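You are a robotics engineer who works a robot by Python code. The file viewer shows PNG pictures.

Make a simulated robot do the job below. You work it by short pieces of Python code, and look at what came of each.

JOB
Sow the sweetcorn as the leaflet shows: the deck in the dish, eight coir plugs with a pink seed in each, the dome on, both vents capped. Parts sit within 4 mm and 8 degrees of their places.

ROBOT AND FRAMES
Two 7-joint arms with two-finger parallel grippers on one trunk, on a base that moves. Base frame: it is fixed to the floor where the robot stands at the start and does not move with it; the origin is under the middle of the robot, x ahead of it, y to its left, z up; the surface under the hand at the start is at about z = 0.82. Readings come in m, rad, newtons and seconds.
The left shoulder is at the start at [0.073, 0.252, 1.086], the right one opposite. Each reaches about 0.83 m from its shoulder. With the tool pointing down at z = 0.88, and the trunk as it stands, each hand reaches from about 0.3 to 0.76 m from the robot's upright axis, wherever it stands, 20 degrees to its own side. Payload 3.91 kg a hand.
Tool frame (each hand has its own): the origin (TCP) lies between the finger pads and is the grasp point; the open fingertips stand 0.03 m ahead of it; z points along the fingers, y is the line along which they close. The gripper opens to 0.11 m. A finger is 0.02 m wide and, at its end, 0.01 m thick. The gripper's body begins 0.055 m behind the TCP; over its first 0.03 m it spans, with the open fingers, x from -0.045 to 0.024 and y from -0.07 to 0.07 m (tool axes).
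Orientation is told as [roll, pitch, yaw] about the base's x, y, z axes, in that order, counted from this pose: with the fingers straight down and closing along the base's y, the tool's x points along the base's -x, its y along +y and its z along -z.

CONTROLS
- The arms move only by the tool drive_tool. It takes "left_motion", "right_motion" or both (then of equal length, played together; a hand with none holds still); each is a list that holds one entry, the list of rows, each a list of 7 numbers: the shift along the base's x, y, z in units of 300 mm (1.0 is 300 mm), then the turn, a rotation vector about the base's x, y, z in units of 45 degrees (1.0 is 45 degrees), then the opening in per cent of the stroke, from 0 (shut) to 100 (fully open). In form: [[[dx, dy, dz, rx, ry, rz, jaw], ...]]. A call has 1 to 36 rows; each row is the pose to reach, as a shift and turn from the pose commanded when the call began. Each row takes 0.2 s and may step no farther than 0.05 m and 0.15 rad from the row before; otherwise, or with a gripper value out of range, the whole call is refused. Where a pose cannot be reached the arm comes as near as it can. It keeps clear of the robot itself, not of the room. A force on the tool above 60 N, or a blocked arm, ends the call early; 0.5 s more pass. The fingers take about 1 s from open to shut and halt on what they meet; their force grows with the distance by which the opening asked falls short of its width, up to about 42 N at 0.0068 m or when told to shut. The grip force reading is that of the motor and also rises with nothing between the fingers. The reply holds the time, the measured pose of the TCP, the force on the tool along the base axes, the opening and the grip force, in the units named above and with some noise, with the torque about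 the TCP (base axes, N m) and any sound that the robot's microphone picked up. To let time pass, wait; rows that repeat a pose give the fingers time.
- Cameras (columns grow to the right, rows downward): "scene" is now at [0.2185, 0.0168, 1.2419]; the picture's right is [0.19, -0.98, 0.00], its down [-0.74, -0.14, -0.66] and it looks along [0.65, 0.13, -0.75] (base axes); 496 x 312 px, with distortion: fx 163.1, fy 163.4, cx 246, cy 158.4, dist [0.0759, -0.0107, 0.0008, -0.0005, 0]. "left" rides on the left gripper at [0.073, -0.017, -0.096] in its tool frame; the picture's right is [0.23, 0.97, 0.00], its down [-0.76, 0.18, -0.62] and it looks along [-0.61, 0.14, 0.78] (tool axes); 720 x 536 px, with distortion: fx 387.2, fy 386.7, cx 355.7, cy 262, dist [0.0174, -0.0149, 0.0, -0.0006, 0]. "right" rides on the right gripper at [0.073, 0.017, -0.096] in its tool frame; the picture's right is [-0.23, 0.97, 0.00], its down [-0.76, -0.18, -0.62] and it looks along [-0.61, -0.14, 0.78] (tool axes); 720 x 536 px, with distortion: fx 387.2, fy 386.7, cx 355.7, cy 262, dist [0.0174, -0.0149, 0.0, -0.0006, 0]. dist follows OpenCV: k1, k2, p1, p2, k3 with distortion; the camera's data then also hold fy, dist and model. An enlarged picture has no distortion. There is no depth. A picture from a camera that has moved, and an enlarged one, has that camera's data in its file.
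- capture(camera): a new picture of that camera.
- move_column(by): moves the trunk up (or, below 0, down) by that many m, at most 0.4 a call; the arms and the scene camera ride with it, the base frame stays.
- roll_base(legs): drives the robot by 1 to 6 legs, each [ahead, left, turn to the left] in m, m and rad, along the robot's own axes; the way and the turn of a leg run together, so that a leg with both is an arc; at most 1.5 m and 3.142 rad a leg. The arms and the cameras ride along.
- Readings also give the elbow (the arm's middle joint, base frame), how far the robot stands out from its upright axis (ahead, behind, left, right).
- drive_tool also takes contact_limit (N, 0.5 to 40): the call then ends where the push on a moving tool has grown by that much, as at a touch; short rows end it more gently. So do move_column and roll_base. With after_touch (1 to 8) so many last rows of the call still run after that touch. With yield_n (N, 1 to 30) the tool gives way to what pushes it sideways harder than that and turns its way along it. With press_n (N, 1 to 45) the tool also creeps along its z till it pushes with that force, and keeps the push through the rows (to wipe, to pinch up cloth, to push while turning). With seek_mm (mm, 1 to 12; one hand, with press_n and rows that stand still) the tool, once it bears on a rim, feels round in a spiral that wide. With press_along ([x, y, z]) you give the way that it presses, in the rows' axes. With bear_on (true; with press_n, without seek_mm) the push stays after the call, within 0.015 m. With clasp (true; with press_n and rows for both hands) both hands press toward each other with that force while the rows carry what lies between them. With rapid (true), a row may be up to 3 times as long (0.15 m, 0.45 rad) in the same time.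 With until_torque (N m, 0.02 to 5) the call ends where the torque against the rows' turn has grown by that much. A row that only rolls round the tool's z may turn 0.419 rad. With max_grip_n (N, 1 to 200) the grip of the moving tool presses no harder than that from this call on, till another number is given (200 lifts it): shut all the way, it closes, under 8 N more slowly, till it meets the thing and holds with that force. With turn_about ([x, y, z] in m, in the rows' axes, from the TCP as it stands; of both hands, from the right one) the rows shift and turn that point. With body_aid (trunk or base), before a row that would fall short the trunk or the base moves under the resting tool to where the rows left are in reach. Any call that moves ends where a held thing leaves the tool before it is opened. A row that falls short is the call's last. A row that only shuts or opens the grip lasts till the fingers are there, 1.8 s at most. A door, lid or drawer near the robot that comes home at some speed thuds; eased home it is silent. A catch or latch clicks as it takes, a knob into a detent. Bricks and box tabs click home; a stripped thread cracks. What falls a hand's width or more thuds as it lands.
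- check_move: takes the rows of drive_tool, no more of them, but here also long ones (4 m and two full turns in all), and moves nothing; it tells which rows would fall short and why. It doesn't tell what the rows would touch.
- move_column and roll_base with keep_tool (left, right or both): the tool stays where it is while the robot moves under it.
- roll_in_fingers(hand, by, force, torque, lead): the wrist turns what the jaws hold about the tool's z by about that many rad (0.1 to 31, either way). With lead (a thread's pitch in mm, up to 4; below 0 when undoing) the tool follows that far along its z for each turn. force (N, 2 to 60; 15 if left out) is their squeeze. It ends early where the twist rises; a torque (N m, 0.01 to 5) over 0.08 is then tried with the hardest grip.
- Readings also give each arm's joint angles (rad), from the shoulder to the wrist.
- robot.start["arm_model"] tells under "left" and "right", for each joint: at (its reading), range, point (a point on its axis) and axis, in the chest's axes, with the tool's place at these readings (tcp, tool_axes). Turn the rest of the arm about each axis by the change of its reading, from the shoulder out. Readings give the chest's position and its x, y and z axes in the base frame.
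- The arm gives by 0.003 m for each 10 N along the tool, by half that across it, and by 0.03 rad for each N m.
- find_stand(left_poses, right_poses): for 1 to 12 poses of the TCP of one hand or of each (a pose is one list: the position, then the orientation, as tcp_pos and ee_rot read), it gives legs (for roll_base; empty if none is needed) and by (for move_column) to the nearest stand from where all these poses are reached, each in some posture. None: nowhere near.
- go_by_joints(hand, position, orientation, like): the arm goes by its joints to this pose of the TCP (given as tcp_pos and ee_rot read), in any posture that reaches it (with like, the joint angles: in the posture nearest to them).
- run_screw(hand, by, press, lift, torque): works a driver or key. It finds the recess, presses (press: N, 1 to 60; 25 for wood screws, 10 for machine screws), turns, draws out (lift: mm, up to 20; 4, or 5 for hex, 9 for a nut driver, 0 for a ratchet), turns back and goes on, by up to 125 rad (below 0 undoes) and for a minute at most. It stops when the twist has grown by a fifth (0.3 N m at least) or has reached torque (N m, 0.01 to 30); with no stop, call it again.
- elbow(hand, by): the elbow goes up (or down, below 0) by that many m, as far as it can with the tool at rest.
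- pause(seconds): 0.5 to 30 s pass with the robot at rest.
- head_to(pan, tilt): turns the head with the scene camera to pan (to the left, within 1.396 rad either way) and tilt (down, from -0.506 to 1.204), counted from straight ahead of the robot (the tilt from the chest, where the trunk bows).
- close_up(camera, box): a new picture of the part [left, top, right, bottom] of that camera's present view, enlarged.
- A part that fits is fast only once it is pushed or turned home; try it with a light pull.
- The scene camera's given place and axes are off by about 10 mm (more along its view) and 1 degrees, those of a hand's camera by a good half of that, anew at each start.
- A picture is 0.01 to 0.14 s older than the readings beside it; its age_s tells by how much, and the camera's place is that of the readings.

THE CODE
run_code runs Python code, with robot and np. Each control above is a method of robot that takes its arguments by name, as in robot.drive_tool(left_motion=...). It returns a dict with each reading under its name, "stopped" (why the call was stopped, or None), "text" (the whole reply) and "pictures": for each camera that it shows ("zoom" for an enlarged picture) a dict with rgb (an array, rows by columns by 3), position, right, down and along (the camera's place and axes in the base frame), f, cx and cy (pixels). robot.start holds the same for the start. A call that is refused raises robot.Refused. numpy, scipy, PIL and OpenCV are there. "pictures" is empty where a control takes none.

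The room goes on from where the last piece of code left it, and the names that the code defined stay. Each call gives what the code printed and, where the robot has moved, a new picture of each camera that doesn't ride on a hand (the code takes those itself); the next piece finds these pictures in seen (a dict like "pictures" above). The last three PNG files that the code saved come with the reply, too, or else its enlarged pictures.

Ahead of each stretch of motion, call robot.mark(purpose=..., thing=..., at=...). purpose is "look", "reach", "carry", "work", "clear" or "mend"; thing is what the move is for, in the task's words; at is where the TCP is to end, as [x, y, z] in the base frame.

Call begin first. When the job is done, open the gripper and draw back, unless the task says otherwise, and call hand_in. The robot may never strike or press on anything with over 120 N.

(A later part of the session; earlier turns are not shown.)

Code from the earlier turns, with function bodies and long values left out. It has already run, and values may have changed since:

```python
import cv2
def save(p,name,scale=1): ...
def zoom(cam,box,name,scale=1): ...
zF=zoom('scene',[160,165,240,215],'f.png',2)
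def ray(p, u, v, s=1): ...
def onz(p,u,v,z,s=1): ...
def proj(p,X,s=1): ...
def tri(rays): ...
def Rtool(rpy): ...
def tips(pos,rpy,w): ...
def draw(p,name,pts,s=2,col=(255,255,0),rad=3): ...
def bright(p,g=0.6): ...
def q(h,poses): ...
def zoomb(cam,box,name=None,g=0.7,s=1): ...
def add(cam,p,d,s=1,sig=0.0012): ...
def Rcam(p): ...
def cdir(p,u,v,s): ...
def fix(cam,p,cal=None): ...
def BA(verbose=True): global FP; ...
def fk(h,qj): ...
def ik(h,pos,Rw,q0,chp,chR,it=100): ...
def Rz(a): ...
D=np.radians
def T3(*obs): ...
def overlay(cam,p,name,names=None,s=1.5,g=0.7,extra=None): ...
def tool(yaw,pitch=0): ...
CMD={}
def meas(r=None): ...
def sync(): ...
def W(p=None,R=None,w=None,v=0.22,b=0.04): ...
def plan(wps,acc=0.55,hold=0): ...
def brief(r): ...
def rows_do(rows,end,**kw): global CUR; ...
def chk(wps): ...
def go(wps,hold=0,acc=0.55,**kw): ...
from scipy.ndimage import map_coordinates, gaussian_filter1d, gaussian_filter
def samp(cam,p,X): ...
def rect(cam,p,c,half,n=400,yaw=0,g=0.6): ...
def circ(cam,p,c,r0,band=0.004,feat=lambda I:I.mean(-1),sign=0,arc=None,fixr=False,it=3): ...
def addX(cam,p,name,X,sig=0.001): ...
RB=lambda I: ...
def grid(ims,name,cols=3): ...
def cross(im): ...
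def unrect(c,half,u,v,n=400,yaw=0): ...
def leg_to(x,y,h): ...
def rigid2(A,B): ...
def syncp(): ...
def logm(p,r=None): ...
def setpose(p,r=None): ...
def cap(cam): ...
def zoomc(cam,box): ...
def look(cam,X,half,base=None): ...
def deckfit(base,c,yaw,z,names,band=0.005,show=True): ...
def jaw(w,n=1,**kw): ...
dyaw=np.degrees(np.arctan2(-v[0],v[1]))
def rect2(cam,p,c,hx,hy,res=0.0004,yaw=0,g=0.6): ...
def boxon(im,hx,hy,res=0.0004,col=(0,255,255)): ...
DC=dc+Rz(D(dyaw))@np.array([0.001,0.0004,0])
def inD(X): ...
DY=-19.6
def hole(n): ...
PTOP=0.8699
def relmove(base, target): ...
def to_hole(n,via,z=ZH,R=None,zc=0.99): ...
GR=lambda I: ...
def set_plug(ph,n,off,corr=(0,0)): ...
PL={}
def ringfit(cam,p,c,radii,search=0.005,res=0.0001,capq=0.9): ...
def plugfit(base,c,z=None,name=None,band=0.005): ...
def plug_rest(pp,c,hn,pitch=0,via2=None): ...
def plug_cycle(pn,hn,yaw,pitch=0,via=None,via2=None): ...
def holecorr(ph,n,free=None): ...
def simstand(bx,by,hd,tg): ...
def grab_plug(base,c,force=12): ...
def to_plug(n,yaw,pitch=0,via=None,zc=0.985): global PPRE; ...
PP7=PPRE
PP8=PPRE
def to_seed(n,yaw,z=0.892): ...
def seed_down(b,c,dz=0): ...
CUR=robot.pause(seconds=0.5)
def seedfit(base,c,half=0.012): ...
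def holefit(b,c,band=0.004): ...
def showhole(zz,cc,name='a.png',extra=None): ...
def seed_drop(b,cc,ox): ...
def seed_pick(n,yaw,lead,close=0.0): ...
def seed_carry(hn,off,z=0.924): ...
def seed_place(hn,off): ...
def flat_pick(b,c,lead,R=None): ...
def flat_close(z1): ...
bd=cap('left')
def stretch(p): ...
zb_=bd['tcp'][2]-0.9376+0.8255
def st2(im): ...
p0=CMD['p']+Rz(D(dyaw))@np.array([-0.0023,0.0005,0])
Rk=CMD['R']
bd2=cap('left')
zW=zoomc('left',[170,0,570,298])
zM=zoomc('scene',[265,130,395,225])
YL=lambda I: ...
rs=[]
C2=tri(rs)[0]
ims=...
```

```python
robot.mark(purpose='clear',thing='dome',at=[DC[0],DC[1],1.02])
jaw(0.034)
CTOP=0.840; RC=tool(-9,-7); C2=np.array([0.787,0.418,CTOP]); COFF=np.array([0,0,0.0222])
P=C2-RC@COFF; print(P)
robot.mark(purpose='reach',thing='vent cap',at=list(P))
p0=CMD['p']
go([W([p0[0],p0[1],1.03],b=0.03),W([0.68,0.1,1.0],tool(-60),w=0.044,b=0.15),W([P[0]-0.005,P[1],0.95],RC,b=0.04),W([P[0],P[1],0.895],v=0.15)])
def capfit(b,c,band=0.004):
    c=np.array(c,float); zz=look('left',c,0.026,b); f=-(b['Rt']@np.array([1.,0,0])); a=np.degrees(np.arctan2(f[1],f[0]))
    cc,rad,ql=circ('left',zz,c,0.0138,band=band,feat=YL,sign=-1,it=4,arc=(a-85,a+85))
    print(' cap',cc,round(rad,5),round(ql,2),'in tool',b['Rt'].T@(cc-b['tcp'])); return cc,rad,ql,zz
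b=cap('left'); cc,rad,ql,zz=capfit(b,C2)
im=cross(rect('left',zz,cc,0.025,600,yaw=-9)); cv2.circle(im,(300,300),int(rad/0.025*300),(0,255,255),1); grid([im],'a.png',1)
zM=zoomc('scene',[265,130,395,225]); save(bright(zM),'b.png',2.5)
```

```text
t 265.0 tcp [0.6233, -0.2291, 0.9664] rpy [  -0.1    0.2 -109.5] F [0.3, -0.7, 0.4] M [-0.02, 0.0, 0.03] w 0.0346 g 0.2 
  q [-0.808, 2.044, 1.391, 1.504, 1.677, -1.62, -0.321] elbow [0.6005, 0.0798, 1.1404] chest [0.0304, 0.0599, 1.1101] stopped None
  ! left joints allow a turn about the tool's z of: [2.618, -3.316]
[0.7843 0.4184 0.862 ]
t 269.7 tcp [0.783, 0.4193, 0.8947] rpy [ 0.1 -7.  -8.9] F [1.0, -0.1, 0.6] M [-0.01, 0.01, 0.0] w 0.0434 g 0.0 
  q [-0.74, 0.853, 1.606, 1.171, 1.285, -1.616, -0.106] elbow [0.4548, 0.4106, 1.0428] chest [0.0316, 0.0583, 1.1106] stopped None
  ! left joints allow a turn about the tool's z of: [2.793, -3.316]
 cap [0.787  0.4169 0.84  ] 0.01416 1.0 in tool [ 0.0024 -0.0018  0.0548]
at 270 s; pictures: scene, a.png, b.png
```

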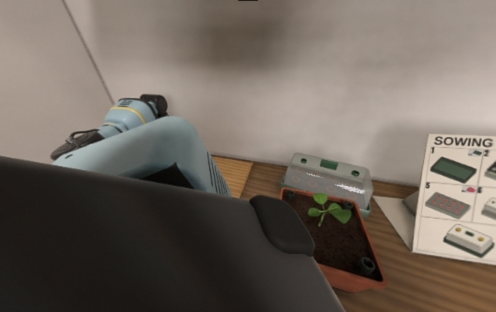

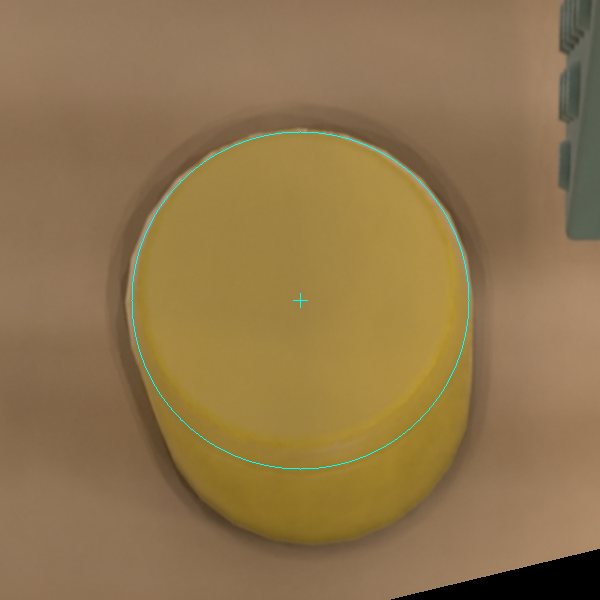

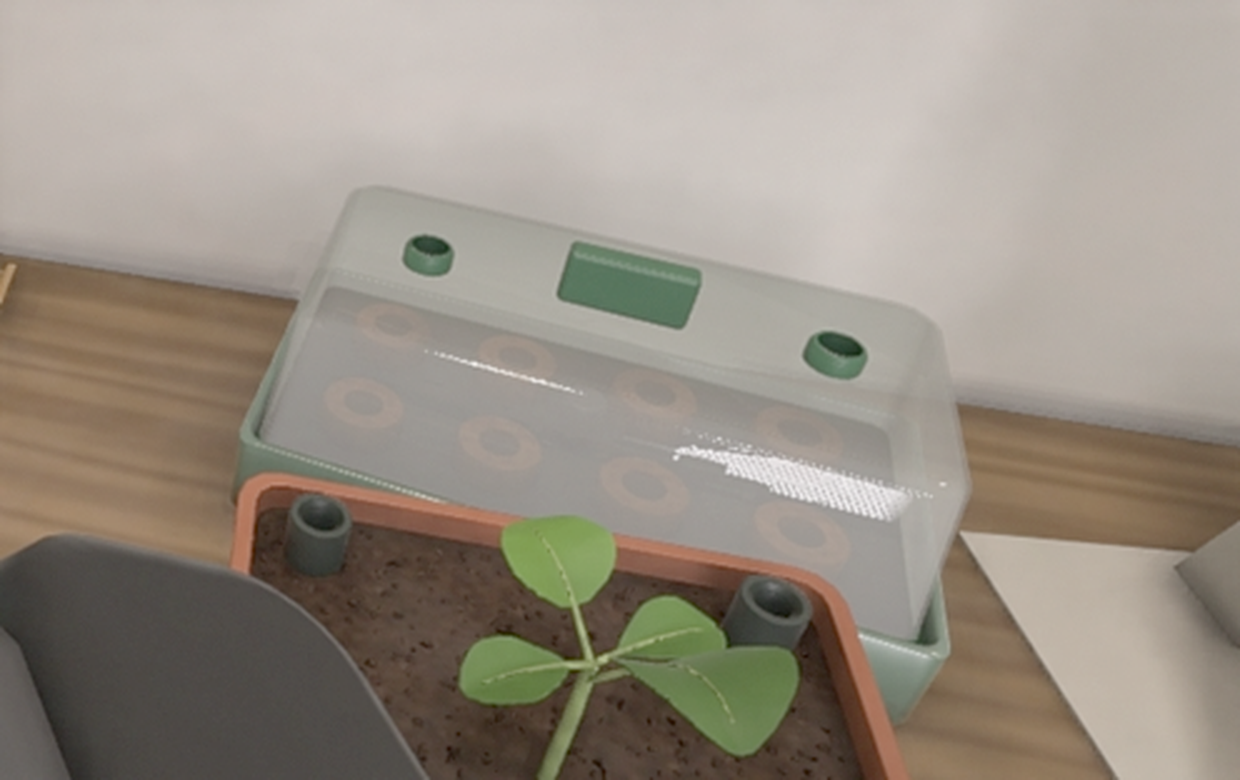

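```python
CTOP=0.8392
def cap_grab(b,cc,ztcp):
    R=CMD['R']; o=R@np.array([0,0,0.027]); tgt=np.array([cc[0]-o[0],cc[1]-o[1],ztcp]); t=relmove(b,tgt); t[2]=0.5*(t[2]+ztcp+0.0008)
    go([W([t[0],t[1],t[2]+0.018],v=0.08,b=0.008),W(t,v=0.06)])
    b=cap('left'); c1,rad,ql,zz=capfit(b,[cc[0],cc[1],CTOP]); off=b['Rt'].T@(c1-b['tcp'])
    if ql<0.7 or abs(off[0])>0.003 or abs(off[1])>0.003: save(bright(b),'a.png',1.3); raise RuntimeError('cap not centred')
    jaw(0.0,max_grip_n=28)
    b=cap('left'); c2,rad,ql,zz=capfit(b,c1,0.003); save(bright(zz),'a.png')
    return b['Rt'].T@(c2-b['tcp']),b,zz
cc,rad,ql,zz=capfit(b,[cc[0],cc[1],CTOP])
coff,bc,zc_=cap_grab(b,cc,0.862)
```

```text
cap [0.7875 0.4169 0.8392] 0.01426 0.99 in tool [ 0.002  -0.0017  0.0557]
t 270.6 tcp [0.785, 0.4183, 0.8612] rpy [ 0.1 -7.  -8.9] F [-0.4, -0.2, 0.2] M [0.05, 0.01, 0.03] w 0.0434 g 0.1 
  q [-0.682, 0.846, 1.517, 1.157, 1.269, -1.555, -0.11] elbow [0.4534, 0.4058, 1.0259] chest [0.0318, 0.0583, 1.1106] stopped None
  ! left joints allow a turn about the tool's z of: [2.793, -4.014]
 cap [0.7888 0.4185 0.8392] 0.01345 1.0 in tool [-0.001   0.0007  0.0223]
t 271.7 tcp [0.7849, 0.4182, 0.8613] rpy [ 0.1 -7.  -8.9] F [0.3, 0.1, 0.6] M [-0.04, -0.01, -0.04] w 0.028 g 25.2 
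  q [-0.682, 0.846, 1.517, 1.157, 1.269, -1.555, -0.11] elbow [0.4534, 0.4058, 1.0259] chest [0.0317, 0.0583, 1.1106] stopped None
  ! left joints allow a turn about the tool's z of: [2.793, -4.014]
 cap [0.788  0.4178 0.8392] 0.01412 0.98 in tool [-0.0004  0.0001  0.0223]
at 272 s; pictures: scene, a.png
```

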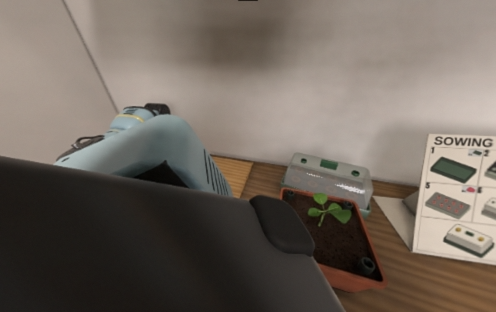

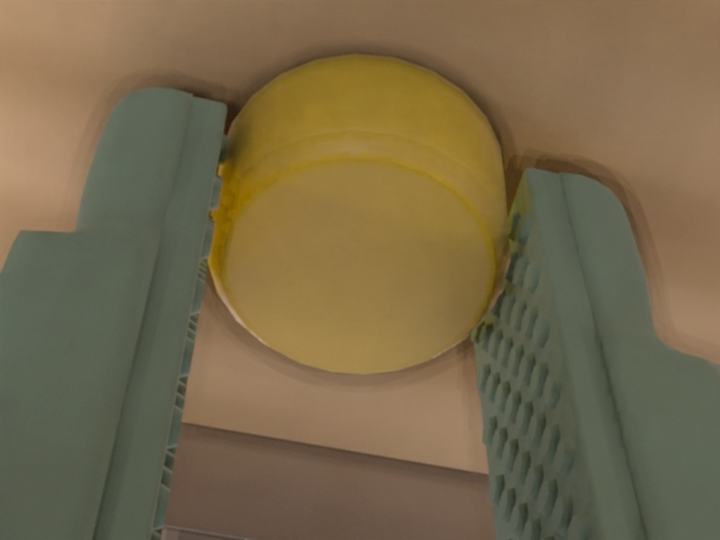

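```python
def capbottom(b,zz,c):
    f=b['Rt']@np.array([1.,0,0]); a=np.degrees(np.arctan2(f[1],f[0]))
    cb,rad,ql=circ('left',zz,c,0.0142,band=0.003,feat=YL,sign=-1,it=4,arc=(a-65,a+65),fixr=True)
    return cb,ql
cb,ql=capbottom(bc,zc_,[0.788,0.4178,0.8255]); BOFF=bc['Rt'].T@(cb-bc['tcp']); print(cb,ql,BOFF)
DM=np.array([0.6235,-0.228,0.9415])
def vent(s): return DM+Rz(D(DY))@np.array([0,s*0.0778,0])
def ventfit(b,v):
    zz=look('left',v,0.026,b); G=lambda I:np.log(I.mean(-1)+10)
    c_,rad,ql=circ('left',zz,v,0.008,band=0.003,feat=G,sign=1,it=4,arc=(180+DY-85,180+DY+85),fixr=True)
    print(' vent',c_,c_-v,round(ql,2),'in tool',b['Rt'].T@(c_-b['tcp']))
    im=cross(rect('left',zz,c_,0.025,600,yaw=DY)); cv2.circle(im,(300,300),int(0.008/0.025*300),(0,255,255),1)
    return c_,ql,im,zz
RV=tool(DY,-7); v=vent(-1); t=v-RV@BOFF+[0,0,0.036]; p0=CMD['p']; print(t)
robot.mark(purpose='carry',thing='vent cap',at=[t[0],t[1],0.966])
go([W([p0[0]-0.003,p0[1],0.96],b=0.05),W([0.68,0.05,1.025],b=0.15),W([t[0],t[1],1.025],RV,b=0.01),W(t,v=0.08)])
bv=cap('left'); vc,ql,im,zz=ventfit(bv,v); c2,rad,q2,z2=capfit(bv,bv['tcp']+bv['Rt']@coff,0.003); grid([im],'a.png',1)
zs=look('scene',v+[0,0,0.02],0.05); save(bright(zs),'b.png',2)
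```

```text
[0.7877 0.4179 0.8255] 1.0 [0.0016 0.0001 0.0359]
[ 0.5948 -0.3005  1.0133]
t 276.6 tcp [0.5928, -0.2999, 1.0143] rpy [  0.3  -7.  -19.6] F [-1.0, 0.7, -0.5] M [0.02, 0.01, -0.03] w 0.028 g 25.1 
  q [-0.778, 2.258, 1.457, 1.377, 1.599, -1.676, 1.332] elbow [0.5769, 0.0136, 1.1584] chest [0.0308, 0.0595, 1.1081] stopped None
  ! left joints allow a turn about the tool's z of: [4.189, -1.571]
 vent [ 0.5959 -0.3014  0.9415] [-0.0015 -0.0002  0.    ] 1.0 in tool [ 0.0055 -0.0008  0.0727]
 cap [ 0.5967 -0.3008  0.9922] 0.01335 1.0 in tool [-0.0013  0.0004  0.0224]
at 277 s; pictures: scene, a.png, b.png
```

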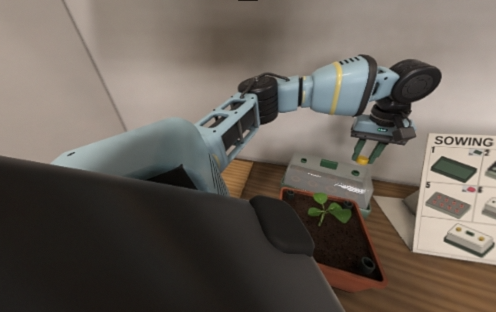

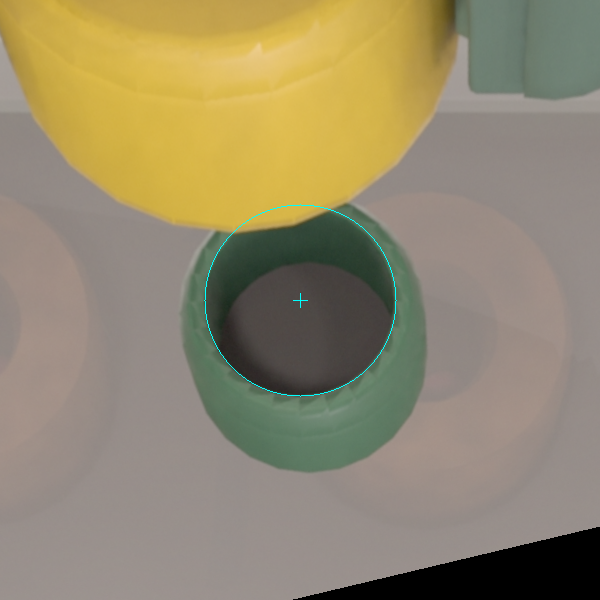

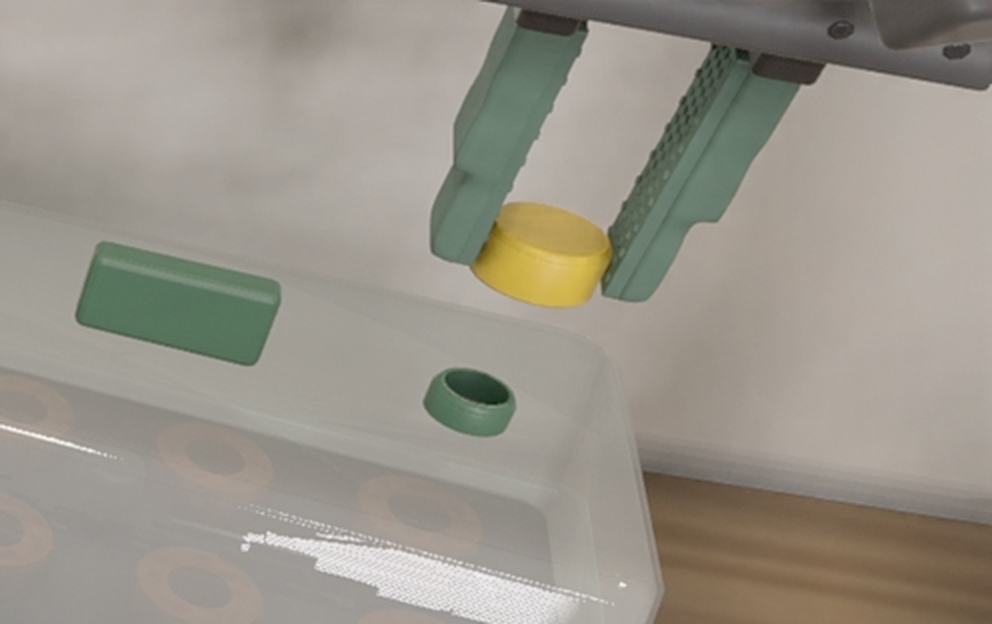

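```python
cbw=bv['tcp']+bv['Rt']@BOFF; cb2,ql=capbottom(bv,z2,cbw); print('cap bottom',cbw,cb2,'to go',vc-cb2)
t=CMD['p']+(vc-cb2)+[0,0,0.003]
go([W([t[0],t[1],t[2]+0.015],v=0.06,b=0.008),W(t,v=0.04)])
def lineup(BOFF):
    b=cap('left'); cbw=b['tcp']+b['Rt']@BOFF; zz=look('left',cbw,0.026,b); cb,ql=capbottom(b,zz,cbw)
    base=np.array([cb[0],cb[1],0.9305])
    vb,rad,q2=circ('left',zz,base,0.0102,band=0.002,feat=lambda I:I[...,1]-I[...,0],sign=-1,it=3,arc=(180+DY-45,180+DY+45),fixr=True)
    print(' cap bottom',cb,round(ql,2),'vent foot',vb,round(q2,2),'diff (fwd,lat) mm',(Rz(-D(DY))@(vb-cb))[:2]*1000)
    im=cross(rect('left',zz,base,0.025,600,yaw=DY)); cv2.circle(im,(300,300),int(0.0102/0.025*300),(0,255,255),1); grid([im],'a.png',1)
    zs=look('scene',cb,0.035); save(bright(zs),'b.png',2)
    return b,cb,vb
b,cb,vb=lineup(BOFF)
# same measure on the hover picture, as a reference for the vent's foot
print(circ('left',zz,[vc[0],vc[1],0.9305],0.0102,band=0.002,feat=lambda I:I[...,1]-I[...,0],sign=-1,it=3,arc=(180+DY-45,180+DY+45),fixr=True),vc)
```

```text
cap bottom [ 0.5955 -0.3005  0.9785] [ 0.5954 -0.3005  0.9785] to go [ 0.0005 -0.001  -0.037 ]
t 277.6 tcp [0.5945, -0.2998, 0.9796] rpy [  0.5  -7.1 -19.6] F [0.3, -0.2, -0.6] M [0.02, -0.01, 0.0] w 0.028 g 25.1 
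  q [-0.824, 2.244, 1.426, 1.403, 1.583, -1.606, 1.346] elbow [0.5794, 0.0155, 1.1462] chest [0.0308, 0.0594, 1.1081] stopped None
  ! left joints allow a turn about the tool's z of: [4.189, -1.571]
 cap bottom [ 0.5972 -0.3003  0.9438] 1.0 vent foot [ 0.5975 -0.301   0.9305] 1.0 diff (fwd,lat) mm [ 0.5465 -0.5327]
(array([ 0.5965, -0.3014,  0.9305]), 0.0102, 1.0) [ 0.5959 -0.3014  0.9415]
at 278 s; pictures: scene, a.png, b.png
```

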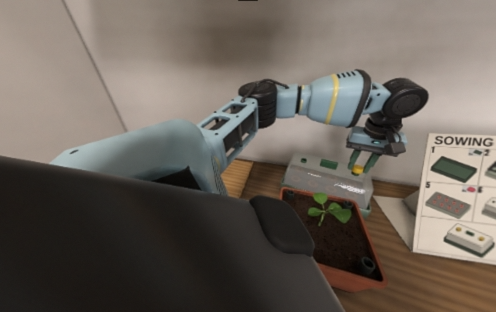

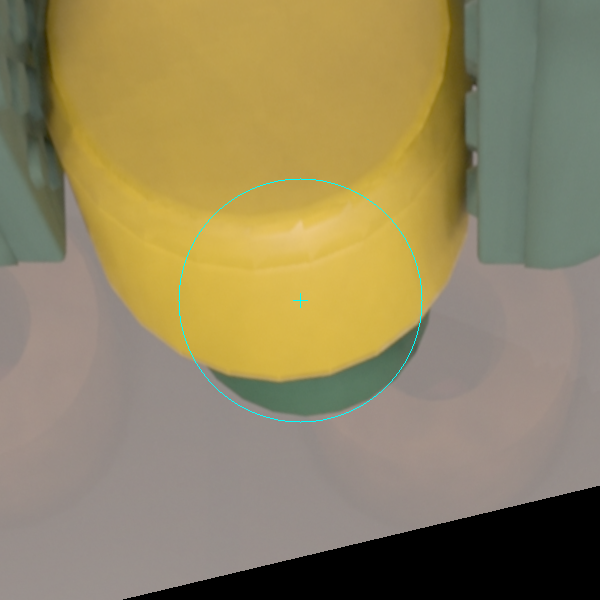

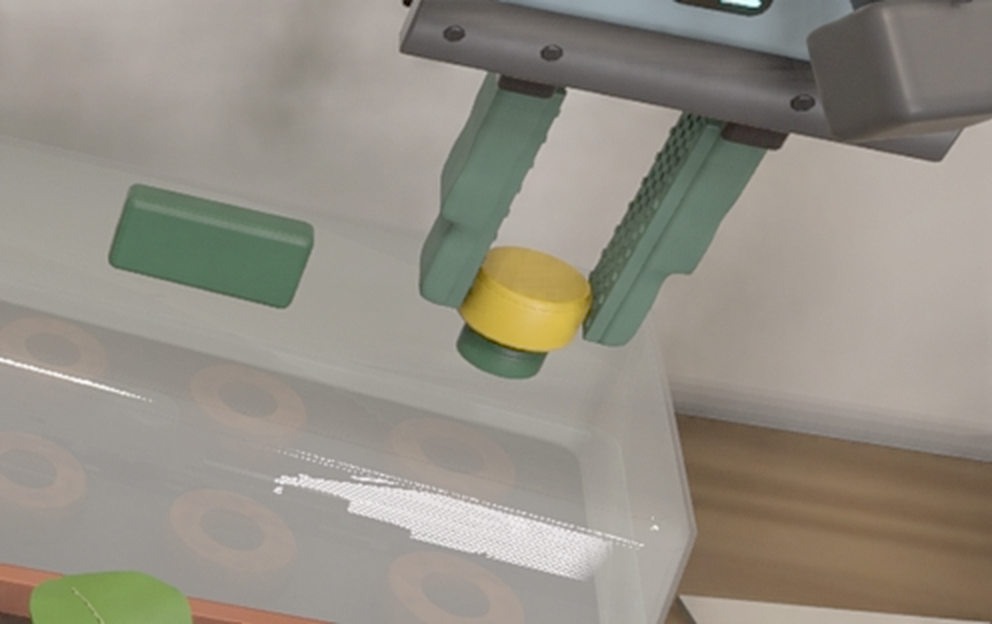

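```python
robot.mark(purpose='work',thing='vent cap',at=[0.594,-0.3005,0.966])
p0=CMD['p']+Rz(D(DY))@np.array([0,-0.0006,0]); Rk=CMD['R']; print(p0)
go([W(p0-[0,0,0.0015],v=0.01,b=0.0005),W(p0-[0,0,0.020],v=0.012)],contact_limit=12); CMD['R']=Rk
b=cap('left'); cbw=b['tcp']+b['Rt']@BOFF; zz=look('left',cbw,0.026,b); print(cbw,capbottom(b,zz,cbw)); save(bright(zz),'a.png')
zs=look('scene',cbw,0.035); save(bright(zs),'b.png',2)
```

```text
[ 0.5951 -0.302   0.9793]
  (resync; off [-0.0001 -0.0005  0.0062] )
t 280.1 tcp [0.595, -0.3025, 0.9655] rpy [  0.1  -7.  -19.5] F [0.5, 0.3, 1.0] M [-0.04, 0.0, -0.01] w 0.028 g 24.8 
  q [-0.846, 2.246, 1.395, 1.403, 1.58, -1.559, 1.349] elbow [0.5804, 0.0128, 1.1486] chest [0.0305, 0.0602, 1.1128] stopped stopped in row 9 (left hand): the force on the tool changed by as much as was asked; the commanded pose now lies on the row's line, as far along as the tool got
  ! left joints allow a turn about the tool's z of: [4.363, -1.571]
  ! heard: snap
  ! stopped in row 9 (left hand): the force on the tool changed by as much as was asked; the commanded pose now lies on the row's line, as far along as the tool got
[ 0.5977 -0.3032  0.9297] (array([ 0.5977, -0.3032,  0.9297]), 1.0)
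at 280 s; pictures: scene, a.png, b.png
```

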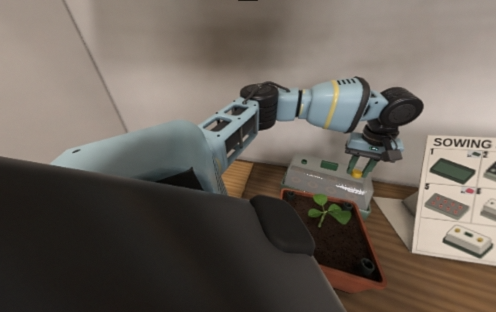

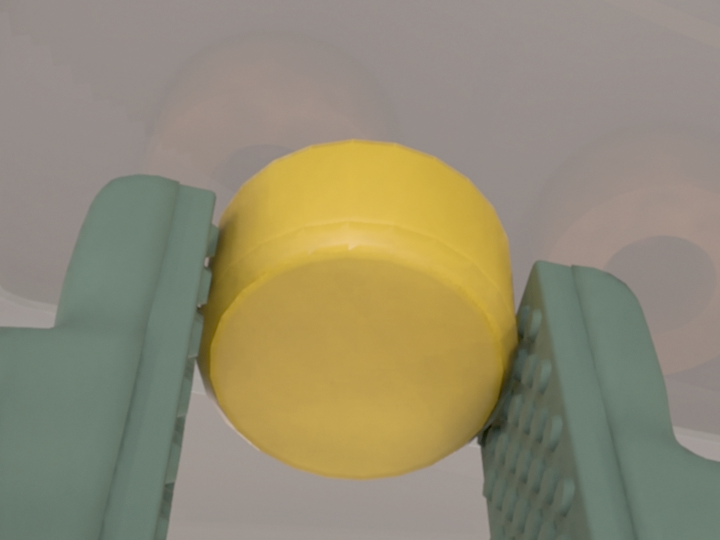

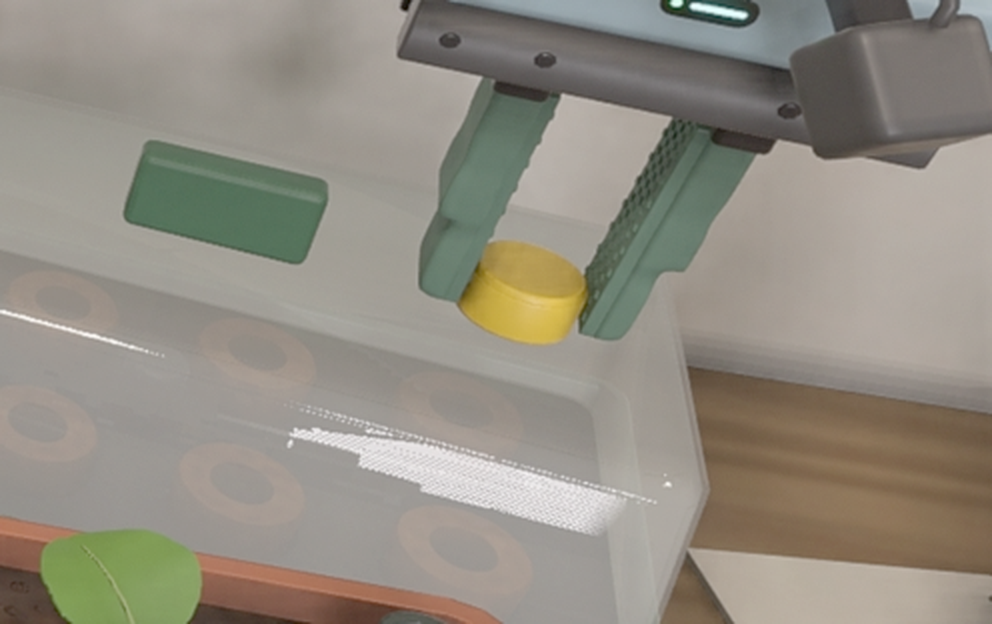

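```python
C1=np.array([0.405,0.134,CTOP]); vL=vent(1)
print(q('left',[[C1[0],C1[1],0.862,0,0,D(0)],[C1[0],C1[1],0.96,0,0,D(0)],[vL[0],vL[1],0.966,0,0,D(DY)],[vL[0],vL[1],1.02,0,0,D(DY)]]))
print(CUR['robot x, y, heading'])
tg={'cap':([0.405,0.134,0.862],0,0),'capup':([0.405,0.134,0.96],0,0),'mid':([0.53,0.05,1.0],-10,0),'vent':([vL[0],vL[1],0.966],DY,0),'ventup':([vL[0],vL[1],1.02],DY,0)}
simstand(-0.125,0.03,-68.5,tg)
```

```text
legs: [[0.15, -0.15, 0.0]] by: 0.0
[0.0129, 0.1113, -1.197]
stand -0.125 0.03 -68.5 shoulder [0.1365 0.0546 1.0865]
  cap 0.0001 [-0.78  0.5   1.41  2.42  1.4  -1.72  0.98] elbow [0.21 0.37 1.01] d 0.282
  capup 0.0001 [-0.87  0.58  1.8   2.41  1.72 -1.88  1.05] elbow [0.23 0.37 1.05] d 0.287
  mid 0.0106 [-0.68  1.1   1.71  1.96  1.59 -2.    0.93] elbow [0.38 0.28 1.05] d 0.407
  vent 0.0 [-0.05  1.89  0.43  1.22  1.88 -1.5   0.65] elbow [0.46 0.09 1.17] d 0.558
  ventup 0.0 [ 0.01  1.94  0.45  1.16  1.9  -1.61  0.63] elbow [0.45 0.08 1.19] d 0.568
at 280 s; pictures: scene
```

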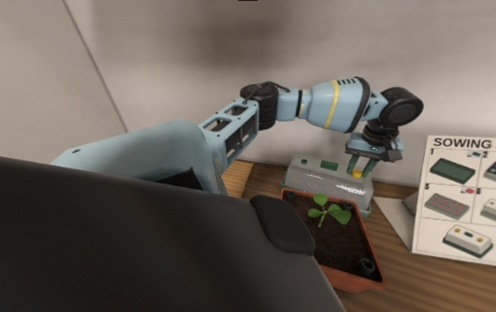

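```python
for extra in ([0.45,0.55,0.9,0,0,0.8],[0.4,0.62,0.9,0,0,1.0],[0.38,0.0,0.95,0,0,0]):
    print(extra,q('left',[[C1[0],C1[1],0.862,0,0,0],[vL[0],vL[1],0.966,0,0,D(DY)],extra]))
```

```text
[0.45, 0.55, 0.9, 0, 0, 0.8] legs: [[0.0, -0.075, 0.0]] by: 0.1
[0.4, 0.62, 0.9, 0, 0, 1.0] legs: [[0.0, -0.075, 0.0]] by: 0.1
[0.38, 0.0, 0.95, 0, 0, 0] legs: [[0.15, -0.075, 0.0]] by: -0.2
at 280 s; pictures: scene
```

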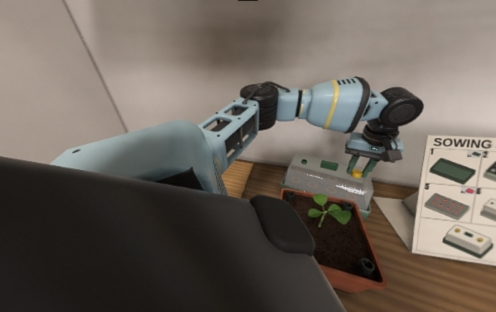

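```python
robot.mark(purpose='clear',thing='vent cap',at=[0.595,-0.3025,1.02])
jaw(0.044); p0=CMD['p']
robot.mark(purpose='reach',thing='vent cap',at=[C1[0],C1[1],0.861])
go([W([p0[0],p0[1],1.02],b=0.03),W([0.62,0.05,1.0],tool(DY),b=0.12),W([0.53,0.258,0.95],tool(-10))])
zM=zoomc('scene',[265,130,395,225]); save(bright(zM),'b.png',2.5)
h0=CUR['left_ee_rot'][2]
r=robot.roll_base(legs=[[0.07,-0.16,0.0]]); CUR=r; brief(r); print(r['robot x, y, heading'])
CMD['p']=meas()[0]+[0,0,0.0007]; CMD['R']=Rz(r['left_ee_rot'][2]-h0)@CMD['R']
b=cap('left'); cc,rad,ql,zz=capfit(b,C1,0.005); overlay('left',b,'a.png',[],s=1.2,extra={'cap':cc})
```

```text
t 280.7 tcp [0.5944, -0.3007, 0.9652] rpy [  0.1  -7.  -19.5] F [-0.2, -1.0, -0.3] M [0.04, -0.02, -0.03] w 0.0443 g 0.0 
  q [-0.845, 2.244, 1.395, 1.407, 1.58, -1.559, 1.351] elbow [0.5811, 0.0165, 1.1488] chest [0.0306, 0.0601, 1.1129] stopped None
  ! left joints allow a turn about the tool's z of: [4.363, -1.571]
t 284.5 tcp [0.5283, 0.2601, 0.9518] rpy [  0.   -0.1 -10.4] F [-0.6, 0.2, 0.4] M [0.03, 0.0, 0.0] w 0.0443 g 0.0 
  q [-0.845, 0.41, 1.717, 2.405, 1.607, -1.871, 0.679] elbow [0.3129, 0.4656, 1.049] chest [0.0301, 0.0621, 1.117] stopped None
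  ! left joints allow a turn about the tool's z of: [3.665, -2.269]
t 286.6 tcp [0.4084, 0.1385, 0.9505] rpy [  0.    0.  -10.2] F [0.8, -0.1, 0.4] M [0.0, 0.0, 0.0] w 0.0443 g 0.2 
  q [-0.845, 0.412, 1.717, 2.405, 1.607, -1.871, 0.681] elbow [0.1935, 0.3359, 1.047] chest [-0.0898, -0.0626, 1.1153] stopped None
[-0.1117, -0.0144, -1.196]
 cap [0.4053 0.1339 0.8392] 0.01447 1.0 in tool [ 0.0022 -0.005   0.1113]
at 287 s; pictures: scene, b.png, a.png
```

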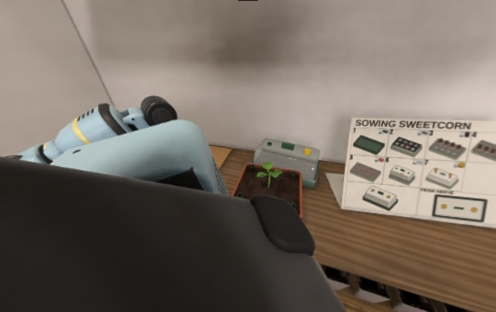

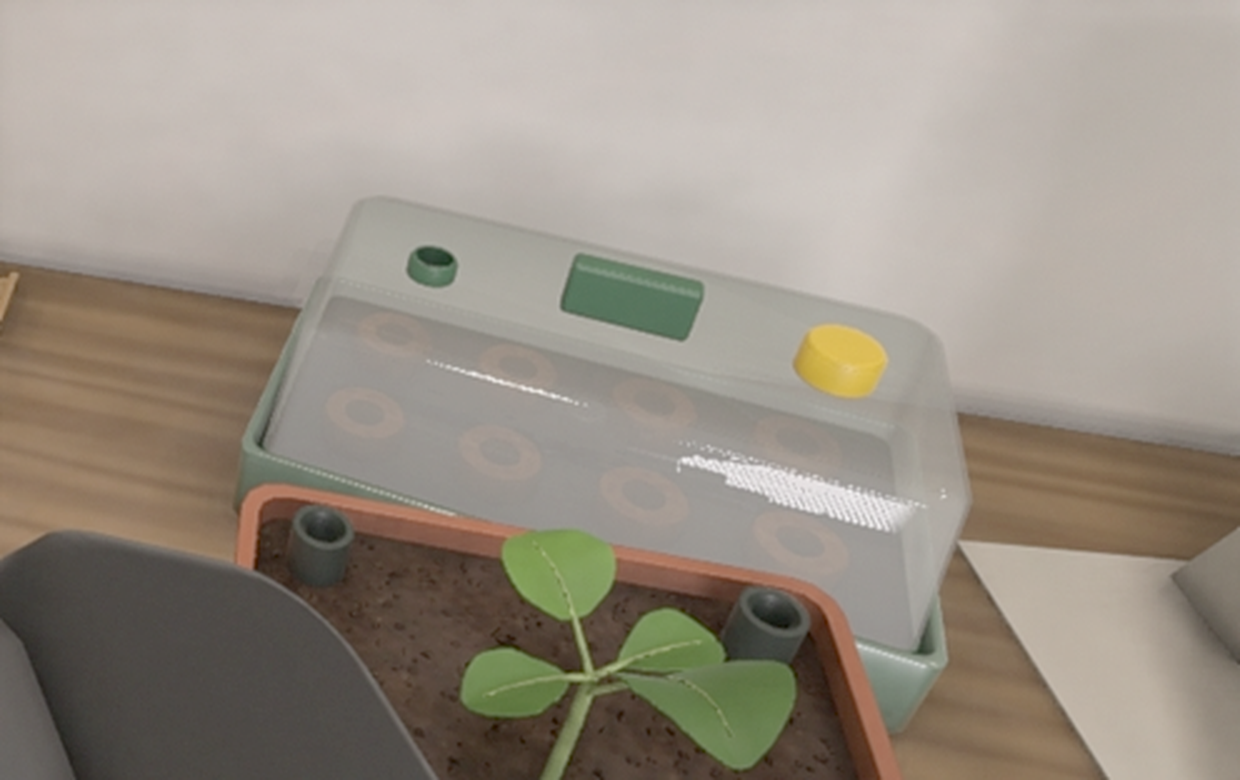

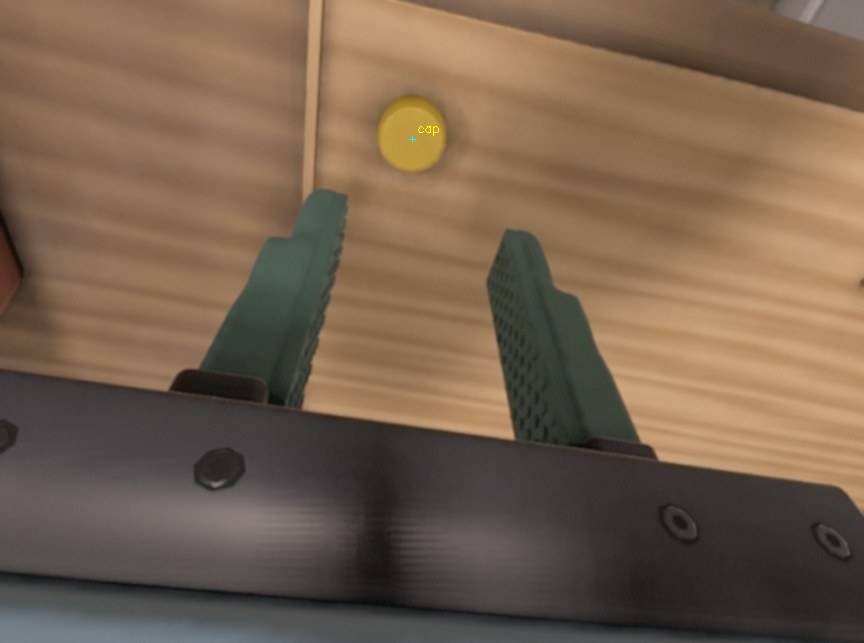

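```python
rim=onz(fix('left',b),318,130,0.832,1.2); print(b['Rt'].T@(rim-cc))
def cap_grab(b,cc,ztcp,w=0.038):
    R=CMD['R']; o=R@np.array([0,0,0.027]); tgt=np.array([cc[0]-o[0],cc[1]-o[1],ztcp]); t=relmove(b,tgt); t[2]=0.5*(t[2]+ztcp+0.0008)
    go([W([t[0],t[1],t[2]+0.03],w=w,v=0.14,b=0.01),W(t,v=0.06)])
    b=cap('left'); c1,rad,ql,zz=capfit(b,[cc[0],cc[1],CTOP]); off=b['Rt'].T@(c1-b['tcp'])
    if ql<0.7 or abs(off[0])>0.003 or abs(off[1])>0.003: save(bright(b),'a.png',1.3); raise RuntimeError('cap not centred')
    jaw(0.0,max_grip_n=28)
    b=cap('left'); c2,rad,ql,zz=capfit(b,c1,0.003); save(bright(zz),'a.png')
    return b['Rt'].T@(c2-b['tcp']),b,zz
coff,bc,zc_=cap_grab(b,cc,0.8615)
cb,ql=capbottom(bc,zc_,[*(bc['tcp']+bc['Rt']@coff)[:2],0.8255]); BOFF=bc['Rt'].T@(cb-bc['tcp']); print(cb,ql,BOFF)
```

```text
[-0.0079 -0.0401  0.0072]
t 288.2 tcp [0.4025, 0.1316, 0.8622] rpy [  0.1   0.  -10.2] F [-0.3, 0.4, -0.3] M [0.0, -0.01, 0.01] w 0.0386 g 0.0 
  q [-0.799, 0.349, 1.381, 2.41, 1.332, -1.688, 0.642] elbow [0.174, 0.3371, 1.0213] chest [-0.0911, -0.0627, 1.115] stopped None
  ! left joints allow a turn about the tool's z of: [3.665, -2.443]
 cap [0.4049 0.133  0.8392] 0.01445 0.99 in tool [-0.0021  0.0018  0.023 ]
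t 289.0 tcp [0.4026, 0.1316, 0.8621] rpy [  0.1   0.  -10.2] F [0.5, 0.0, 0.1] M [0.01, -0.05, -0.01] w 0.0277 g 24.7 
  q [-0.798, 0.349, 1.381, 2.41, 1.332, -1.688, 0.642] elbow [0.174, 0.3371, 1.0213] chest [-0.0912, -0.0626, 1.115] stopped None
  ! left joints allow a turn about the tool's z of: [3.665, -2.443]
 cap [0.4045 0.1316 0.8392] 0.0147 0.96 in tool [-0.0019  0.0003  0.0229]
[0.4044 0.1317 0.8255] 1.0 [-0.0018  0.0003  0.0366]
at 289 s; pictures: scene, a.png
```

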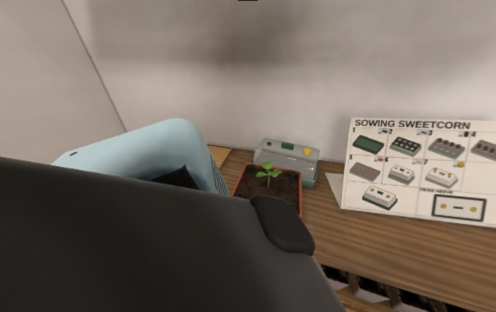

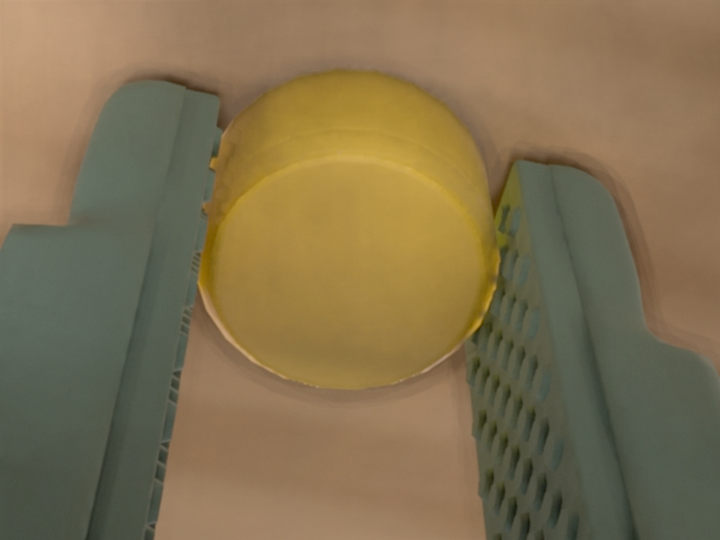

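```python
BOFF=np.array([-0.0015,0.0002,0.036])
RV=tool(DY); v=vent(1); t=v-RV@BOFF+[0,0,0.036]; p0=CMD['p']
robot.mark(purpose='carry',thing='vent cap',at=[t[0],t[1],0.966])
go([W([p0[0]+0.003,p0[1],0.94],b=0.05),W([0.56,0.02,1.005],b=0.1),W([t[0],t[1],1.02],RV,b=0.005),W(t,v=0.08)])
bv=cap('left'); vc,ql,im,zz=ventfit(bv,v); c2,rad,q2,z2=capfit(bv,bv['tcp']+bv['Rt']@coff,0.003); grid([im],'c.png',1)
ref=circ('left',zz,[vc[0],vc[1],0.9305],0.0102,band=0.002,feat=lambda I:I[...,1]-I[...,0],sign=-1,it=3,arc=(180+DY-45,180+DY+45),fixr=True); print(ref)
assert ql>0.8 and np.linalg.norm(vc-v)<0.004
cbw=bv['tcp']+bv['Rt']@BOFF; cb2,ql=capbottom(bv,z2,cbw); print('cap bottom',cbw,cb2,'to go',vc-cb2)
t=CMD['p']+(vc-cb2)+[0,0,0.003]
go([W([t[0],t[1],t[2]+0.015],v=0.06,b=0.008),W(t,v=0.04)])
b,cb,vb=lineup(BOFF)
```

```text
t 292.0 tcp [0.6452, -0.1545, 1.0132] rpy [  0.1   0.  -20.1] F [-0.2, 0.0, -0.5] M [0.03, -0.04, -0.02] w 0.0277 g 24.7 
  q [-0.887, 1.641, 1.686, 1.372, 1.525, -1.854, 0.709] elbow [0.4751, 0.0862, 1.115] chest [-0.0911, -0.0625, 1.115] stopped None
  ! left joints allow a turn about the tool's z of: [3.665, -2.269]
 vent [ 0.6484 -0.1537  0.9415] [-0.0012  0.001   0.    ] 1.0 in tool [-0.0027  0.0018  0.0717]
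 cap [ 0.6482 -0.155   0.9903] 0.01358 1.0 in tool [-0.003   0.0005  0.0229]
(array([ 0.6488, -0.1536,  0.9305]), 0.0102, 1.0)
cap bottom [ 0.6467 -0.1548  0.9772] [ 0.6465 -0.1547  0.9772] to go [ 0.0019  0.001  -0.0357]
t 293.2 tcp [0.6497, -0.1544, 0.9791] rpy [  0.   -0.1 -20.1] F [0.6, 0.9, -0.4] M [-0.01, -0.01, -0.02] w 0.0277 g 24.0 
  q [-0.925, 1.62, 1.627, 1.386, 1.541, -1.759, 0.703] elbow [0.4733, 0.0928, 1.1163] chest [-0.0912, -0.0626, 1.1151] stopped None
  ! left joints allow a turn about the tool's z of: [3.665, -2.269]
 cap bottom [ 0.6511 -0.1546  0.9431] 1.0 vent foot [ 0.6497 -0.1546  0.9305] 1.0 diff (fwd,lat) mm [-1.3006 -0.3965]
at 293 s; pictures: scene, c.png, a.png, b.png
```

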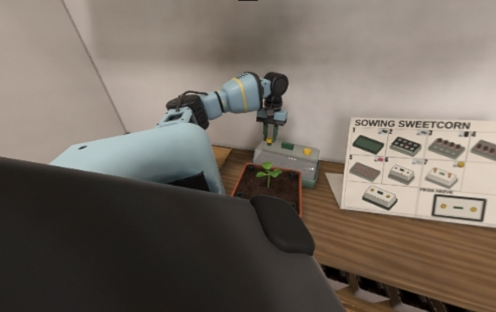

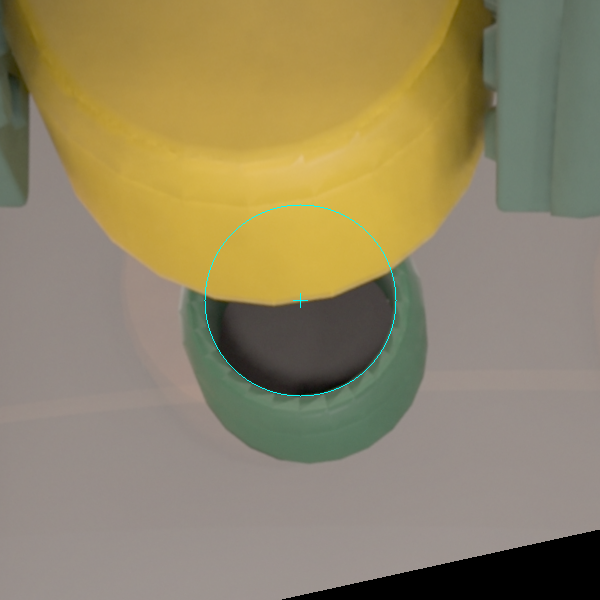

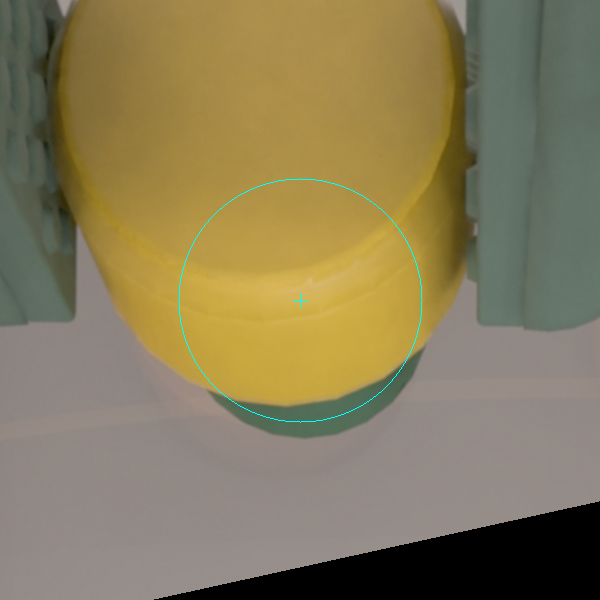

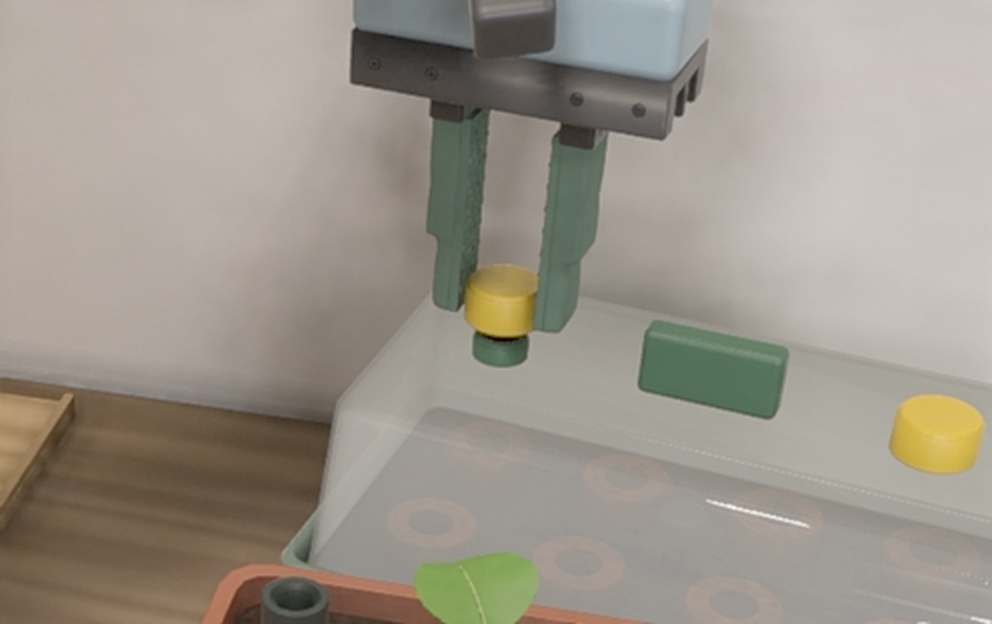

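```python
robot.mark(purpose='work',thing='vent cap',at=[0.648,-0.1545,0.966])
p0=CMD['p']+Rz(D(DY))@np.array([-0.0013,-0.0005,0]); Rk=CMD['R']; print(p0)
go([W(p0-[0,0,0.001],v=0.008,b=0.0005),W(p0-[0,0,0.021],v=0.012)],contact_limit=12); CMD['R']=Rk
b=cap('left'); cbw=b['tcp']+b['Rt']@BOFF; zz=look('left',cbw,0.026,b); print(cbw,capbottom(b,zz,cbw)); save(bright(zz),'a.png')
zs=look('scene',cbw,0.035); save(bright(zs),'b.png',2)
```

```text
[ 0.6486 -0.1534  0.9808]
  (resync; off [-0.0004 -0.0022  0.0049] )
t 295.9 tcp [0.6482, -0.1556, 0.9647] rpy [  0.1  -0.1 -20.1] F [0.6, 0.6, 0.2] M [0.06, 0.01, 0.0] w 0.0277 g 24.4 
  q [-0.935, 1.611, 1.593, 1.398, 1.55, -1.716, 0.709] elbow [0.4722, 0.0952, 1.1131] chest [-0.0913, -0.0626, 1.115] stopped stopped in row 10 (left hand): the force on the tool changed by as much as was asked; the commanded pose now lies on the row's line, as far along as the tool got
  ! left joints allow a turn about the tool's z of: [3.665, -2.269]
  ! heard: snap
  ! stopped in row 10 (left hand): the force on the tool changed by as much as was asked; the commanded pose now lies on the row's line, as far along as the tool got
[ 0.6497 -0.1559  0.9287] (array([ 0.6496, -0.1558,  0.9287]), 1.0)
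at 296 s; pictures: scene, a.png, b.png
```

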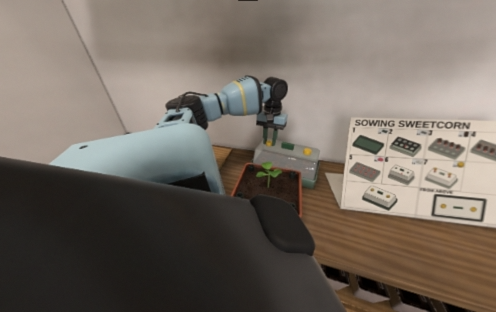

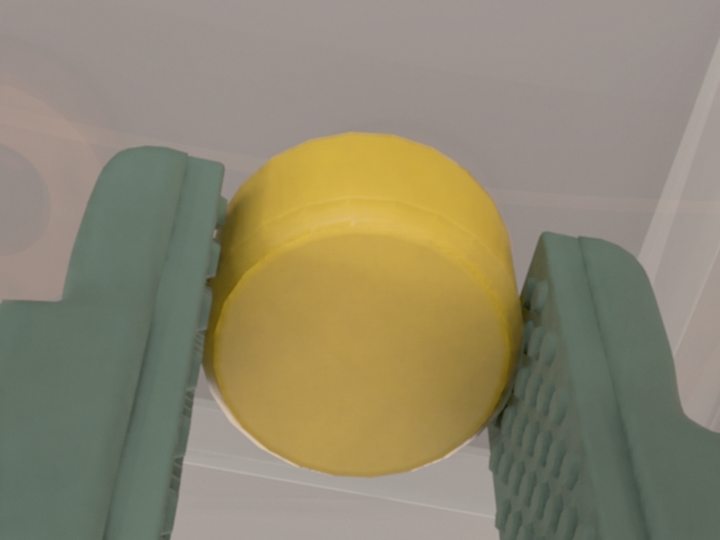

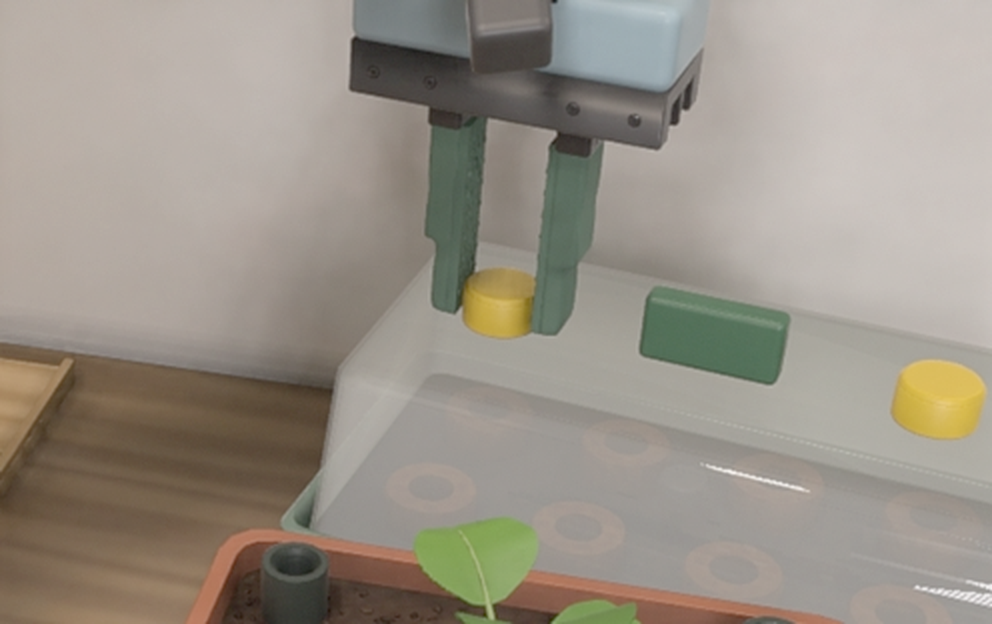

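```python
robot.mark(purpose='clear',thing='vent cap',at=[0.56,-0.12,1.08])
jaw(0.044); p0=CMD['p']
go([W([p0[0],p0[1],1.02],b=0.03),W([0.56,-0.12,1.08],tool(DY,-10),w=0.1)])
bf=cap('left'); save(bright(bf),'a.png',1.5)
zs=look('scene',[0.62,-0.228,0.89],0.12); save(bright(zs),'b.png',2.5)
zl=look('left',[0.62,-0.228,0.89],0.13,bf)
grid([boxon(rect2('scene',zs,DC,0.09,0.15,yaw=dyaw),0.0735,0.1355),boxon(rect2('left',zl,DC,0.09,0.15,yaw=dyaw),0.0735,0.1355),
      boxon(rect2('scene',zs,[DC[0],DC[1],0.9445],0.09,0.15,yaw=dyaw),0.0142,0.092),boxon(rect2('left',zl,[DC[0],DC[1],0.9445],0.09,0.15,yaw=dyaw),0.0142,0.092)],'c.png',2)
```

```text
t 296.4 tcp [0.647, -0.1552, 0.9647] rpy [  0.1  -0.1 -20.1] F [0.3, 0.0, -0.4] M [-0.01, 0.05, -0.01] w 0.0437 g 0.1 
  q [-0.935, 1.609, 1.592, 1.405, 1.55, -1.716, 0.714] elbow [0.4718, 0.0966, 1.1082] chest [-0.0912, -0.0627, 1.115] stopped None
  ! left joints allow a turn about the tool's z of: [3.665, -2.269]
t 298.3 tcp [0.5594, -0.1196, 1.0795] rpy [  0.1 -10.4 -20.1] F [0.2, 0.4, 0.9] M [-0.02, 0.03, -0.02] w 0.0999 g 0.1 
  q [-0.674, 1.454, 1.735, 1.873, 1.527, -2.012, 0.981] elbow [0.457, 0.1465, 1.106] chest [-0.0912, -0.0627, 1.115] stopped None
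  ! left joints allow a turn about the tool's z of: [3.84, -1.92]
at 298 s; pictures: scene, a.png, b.png, c.png
```

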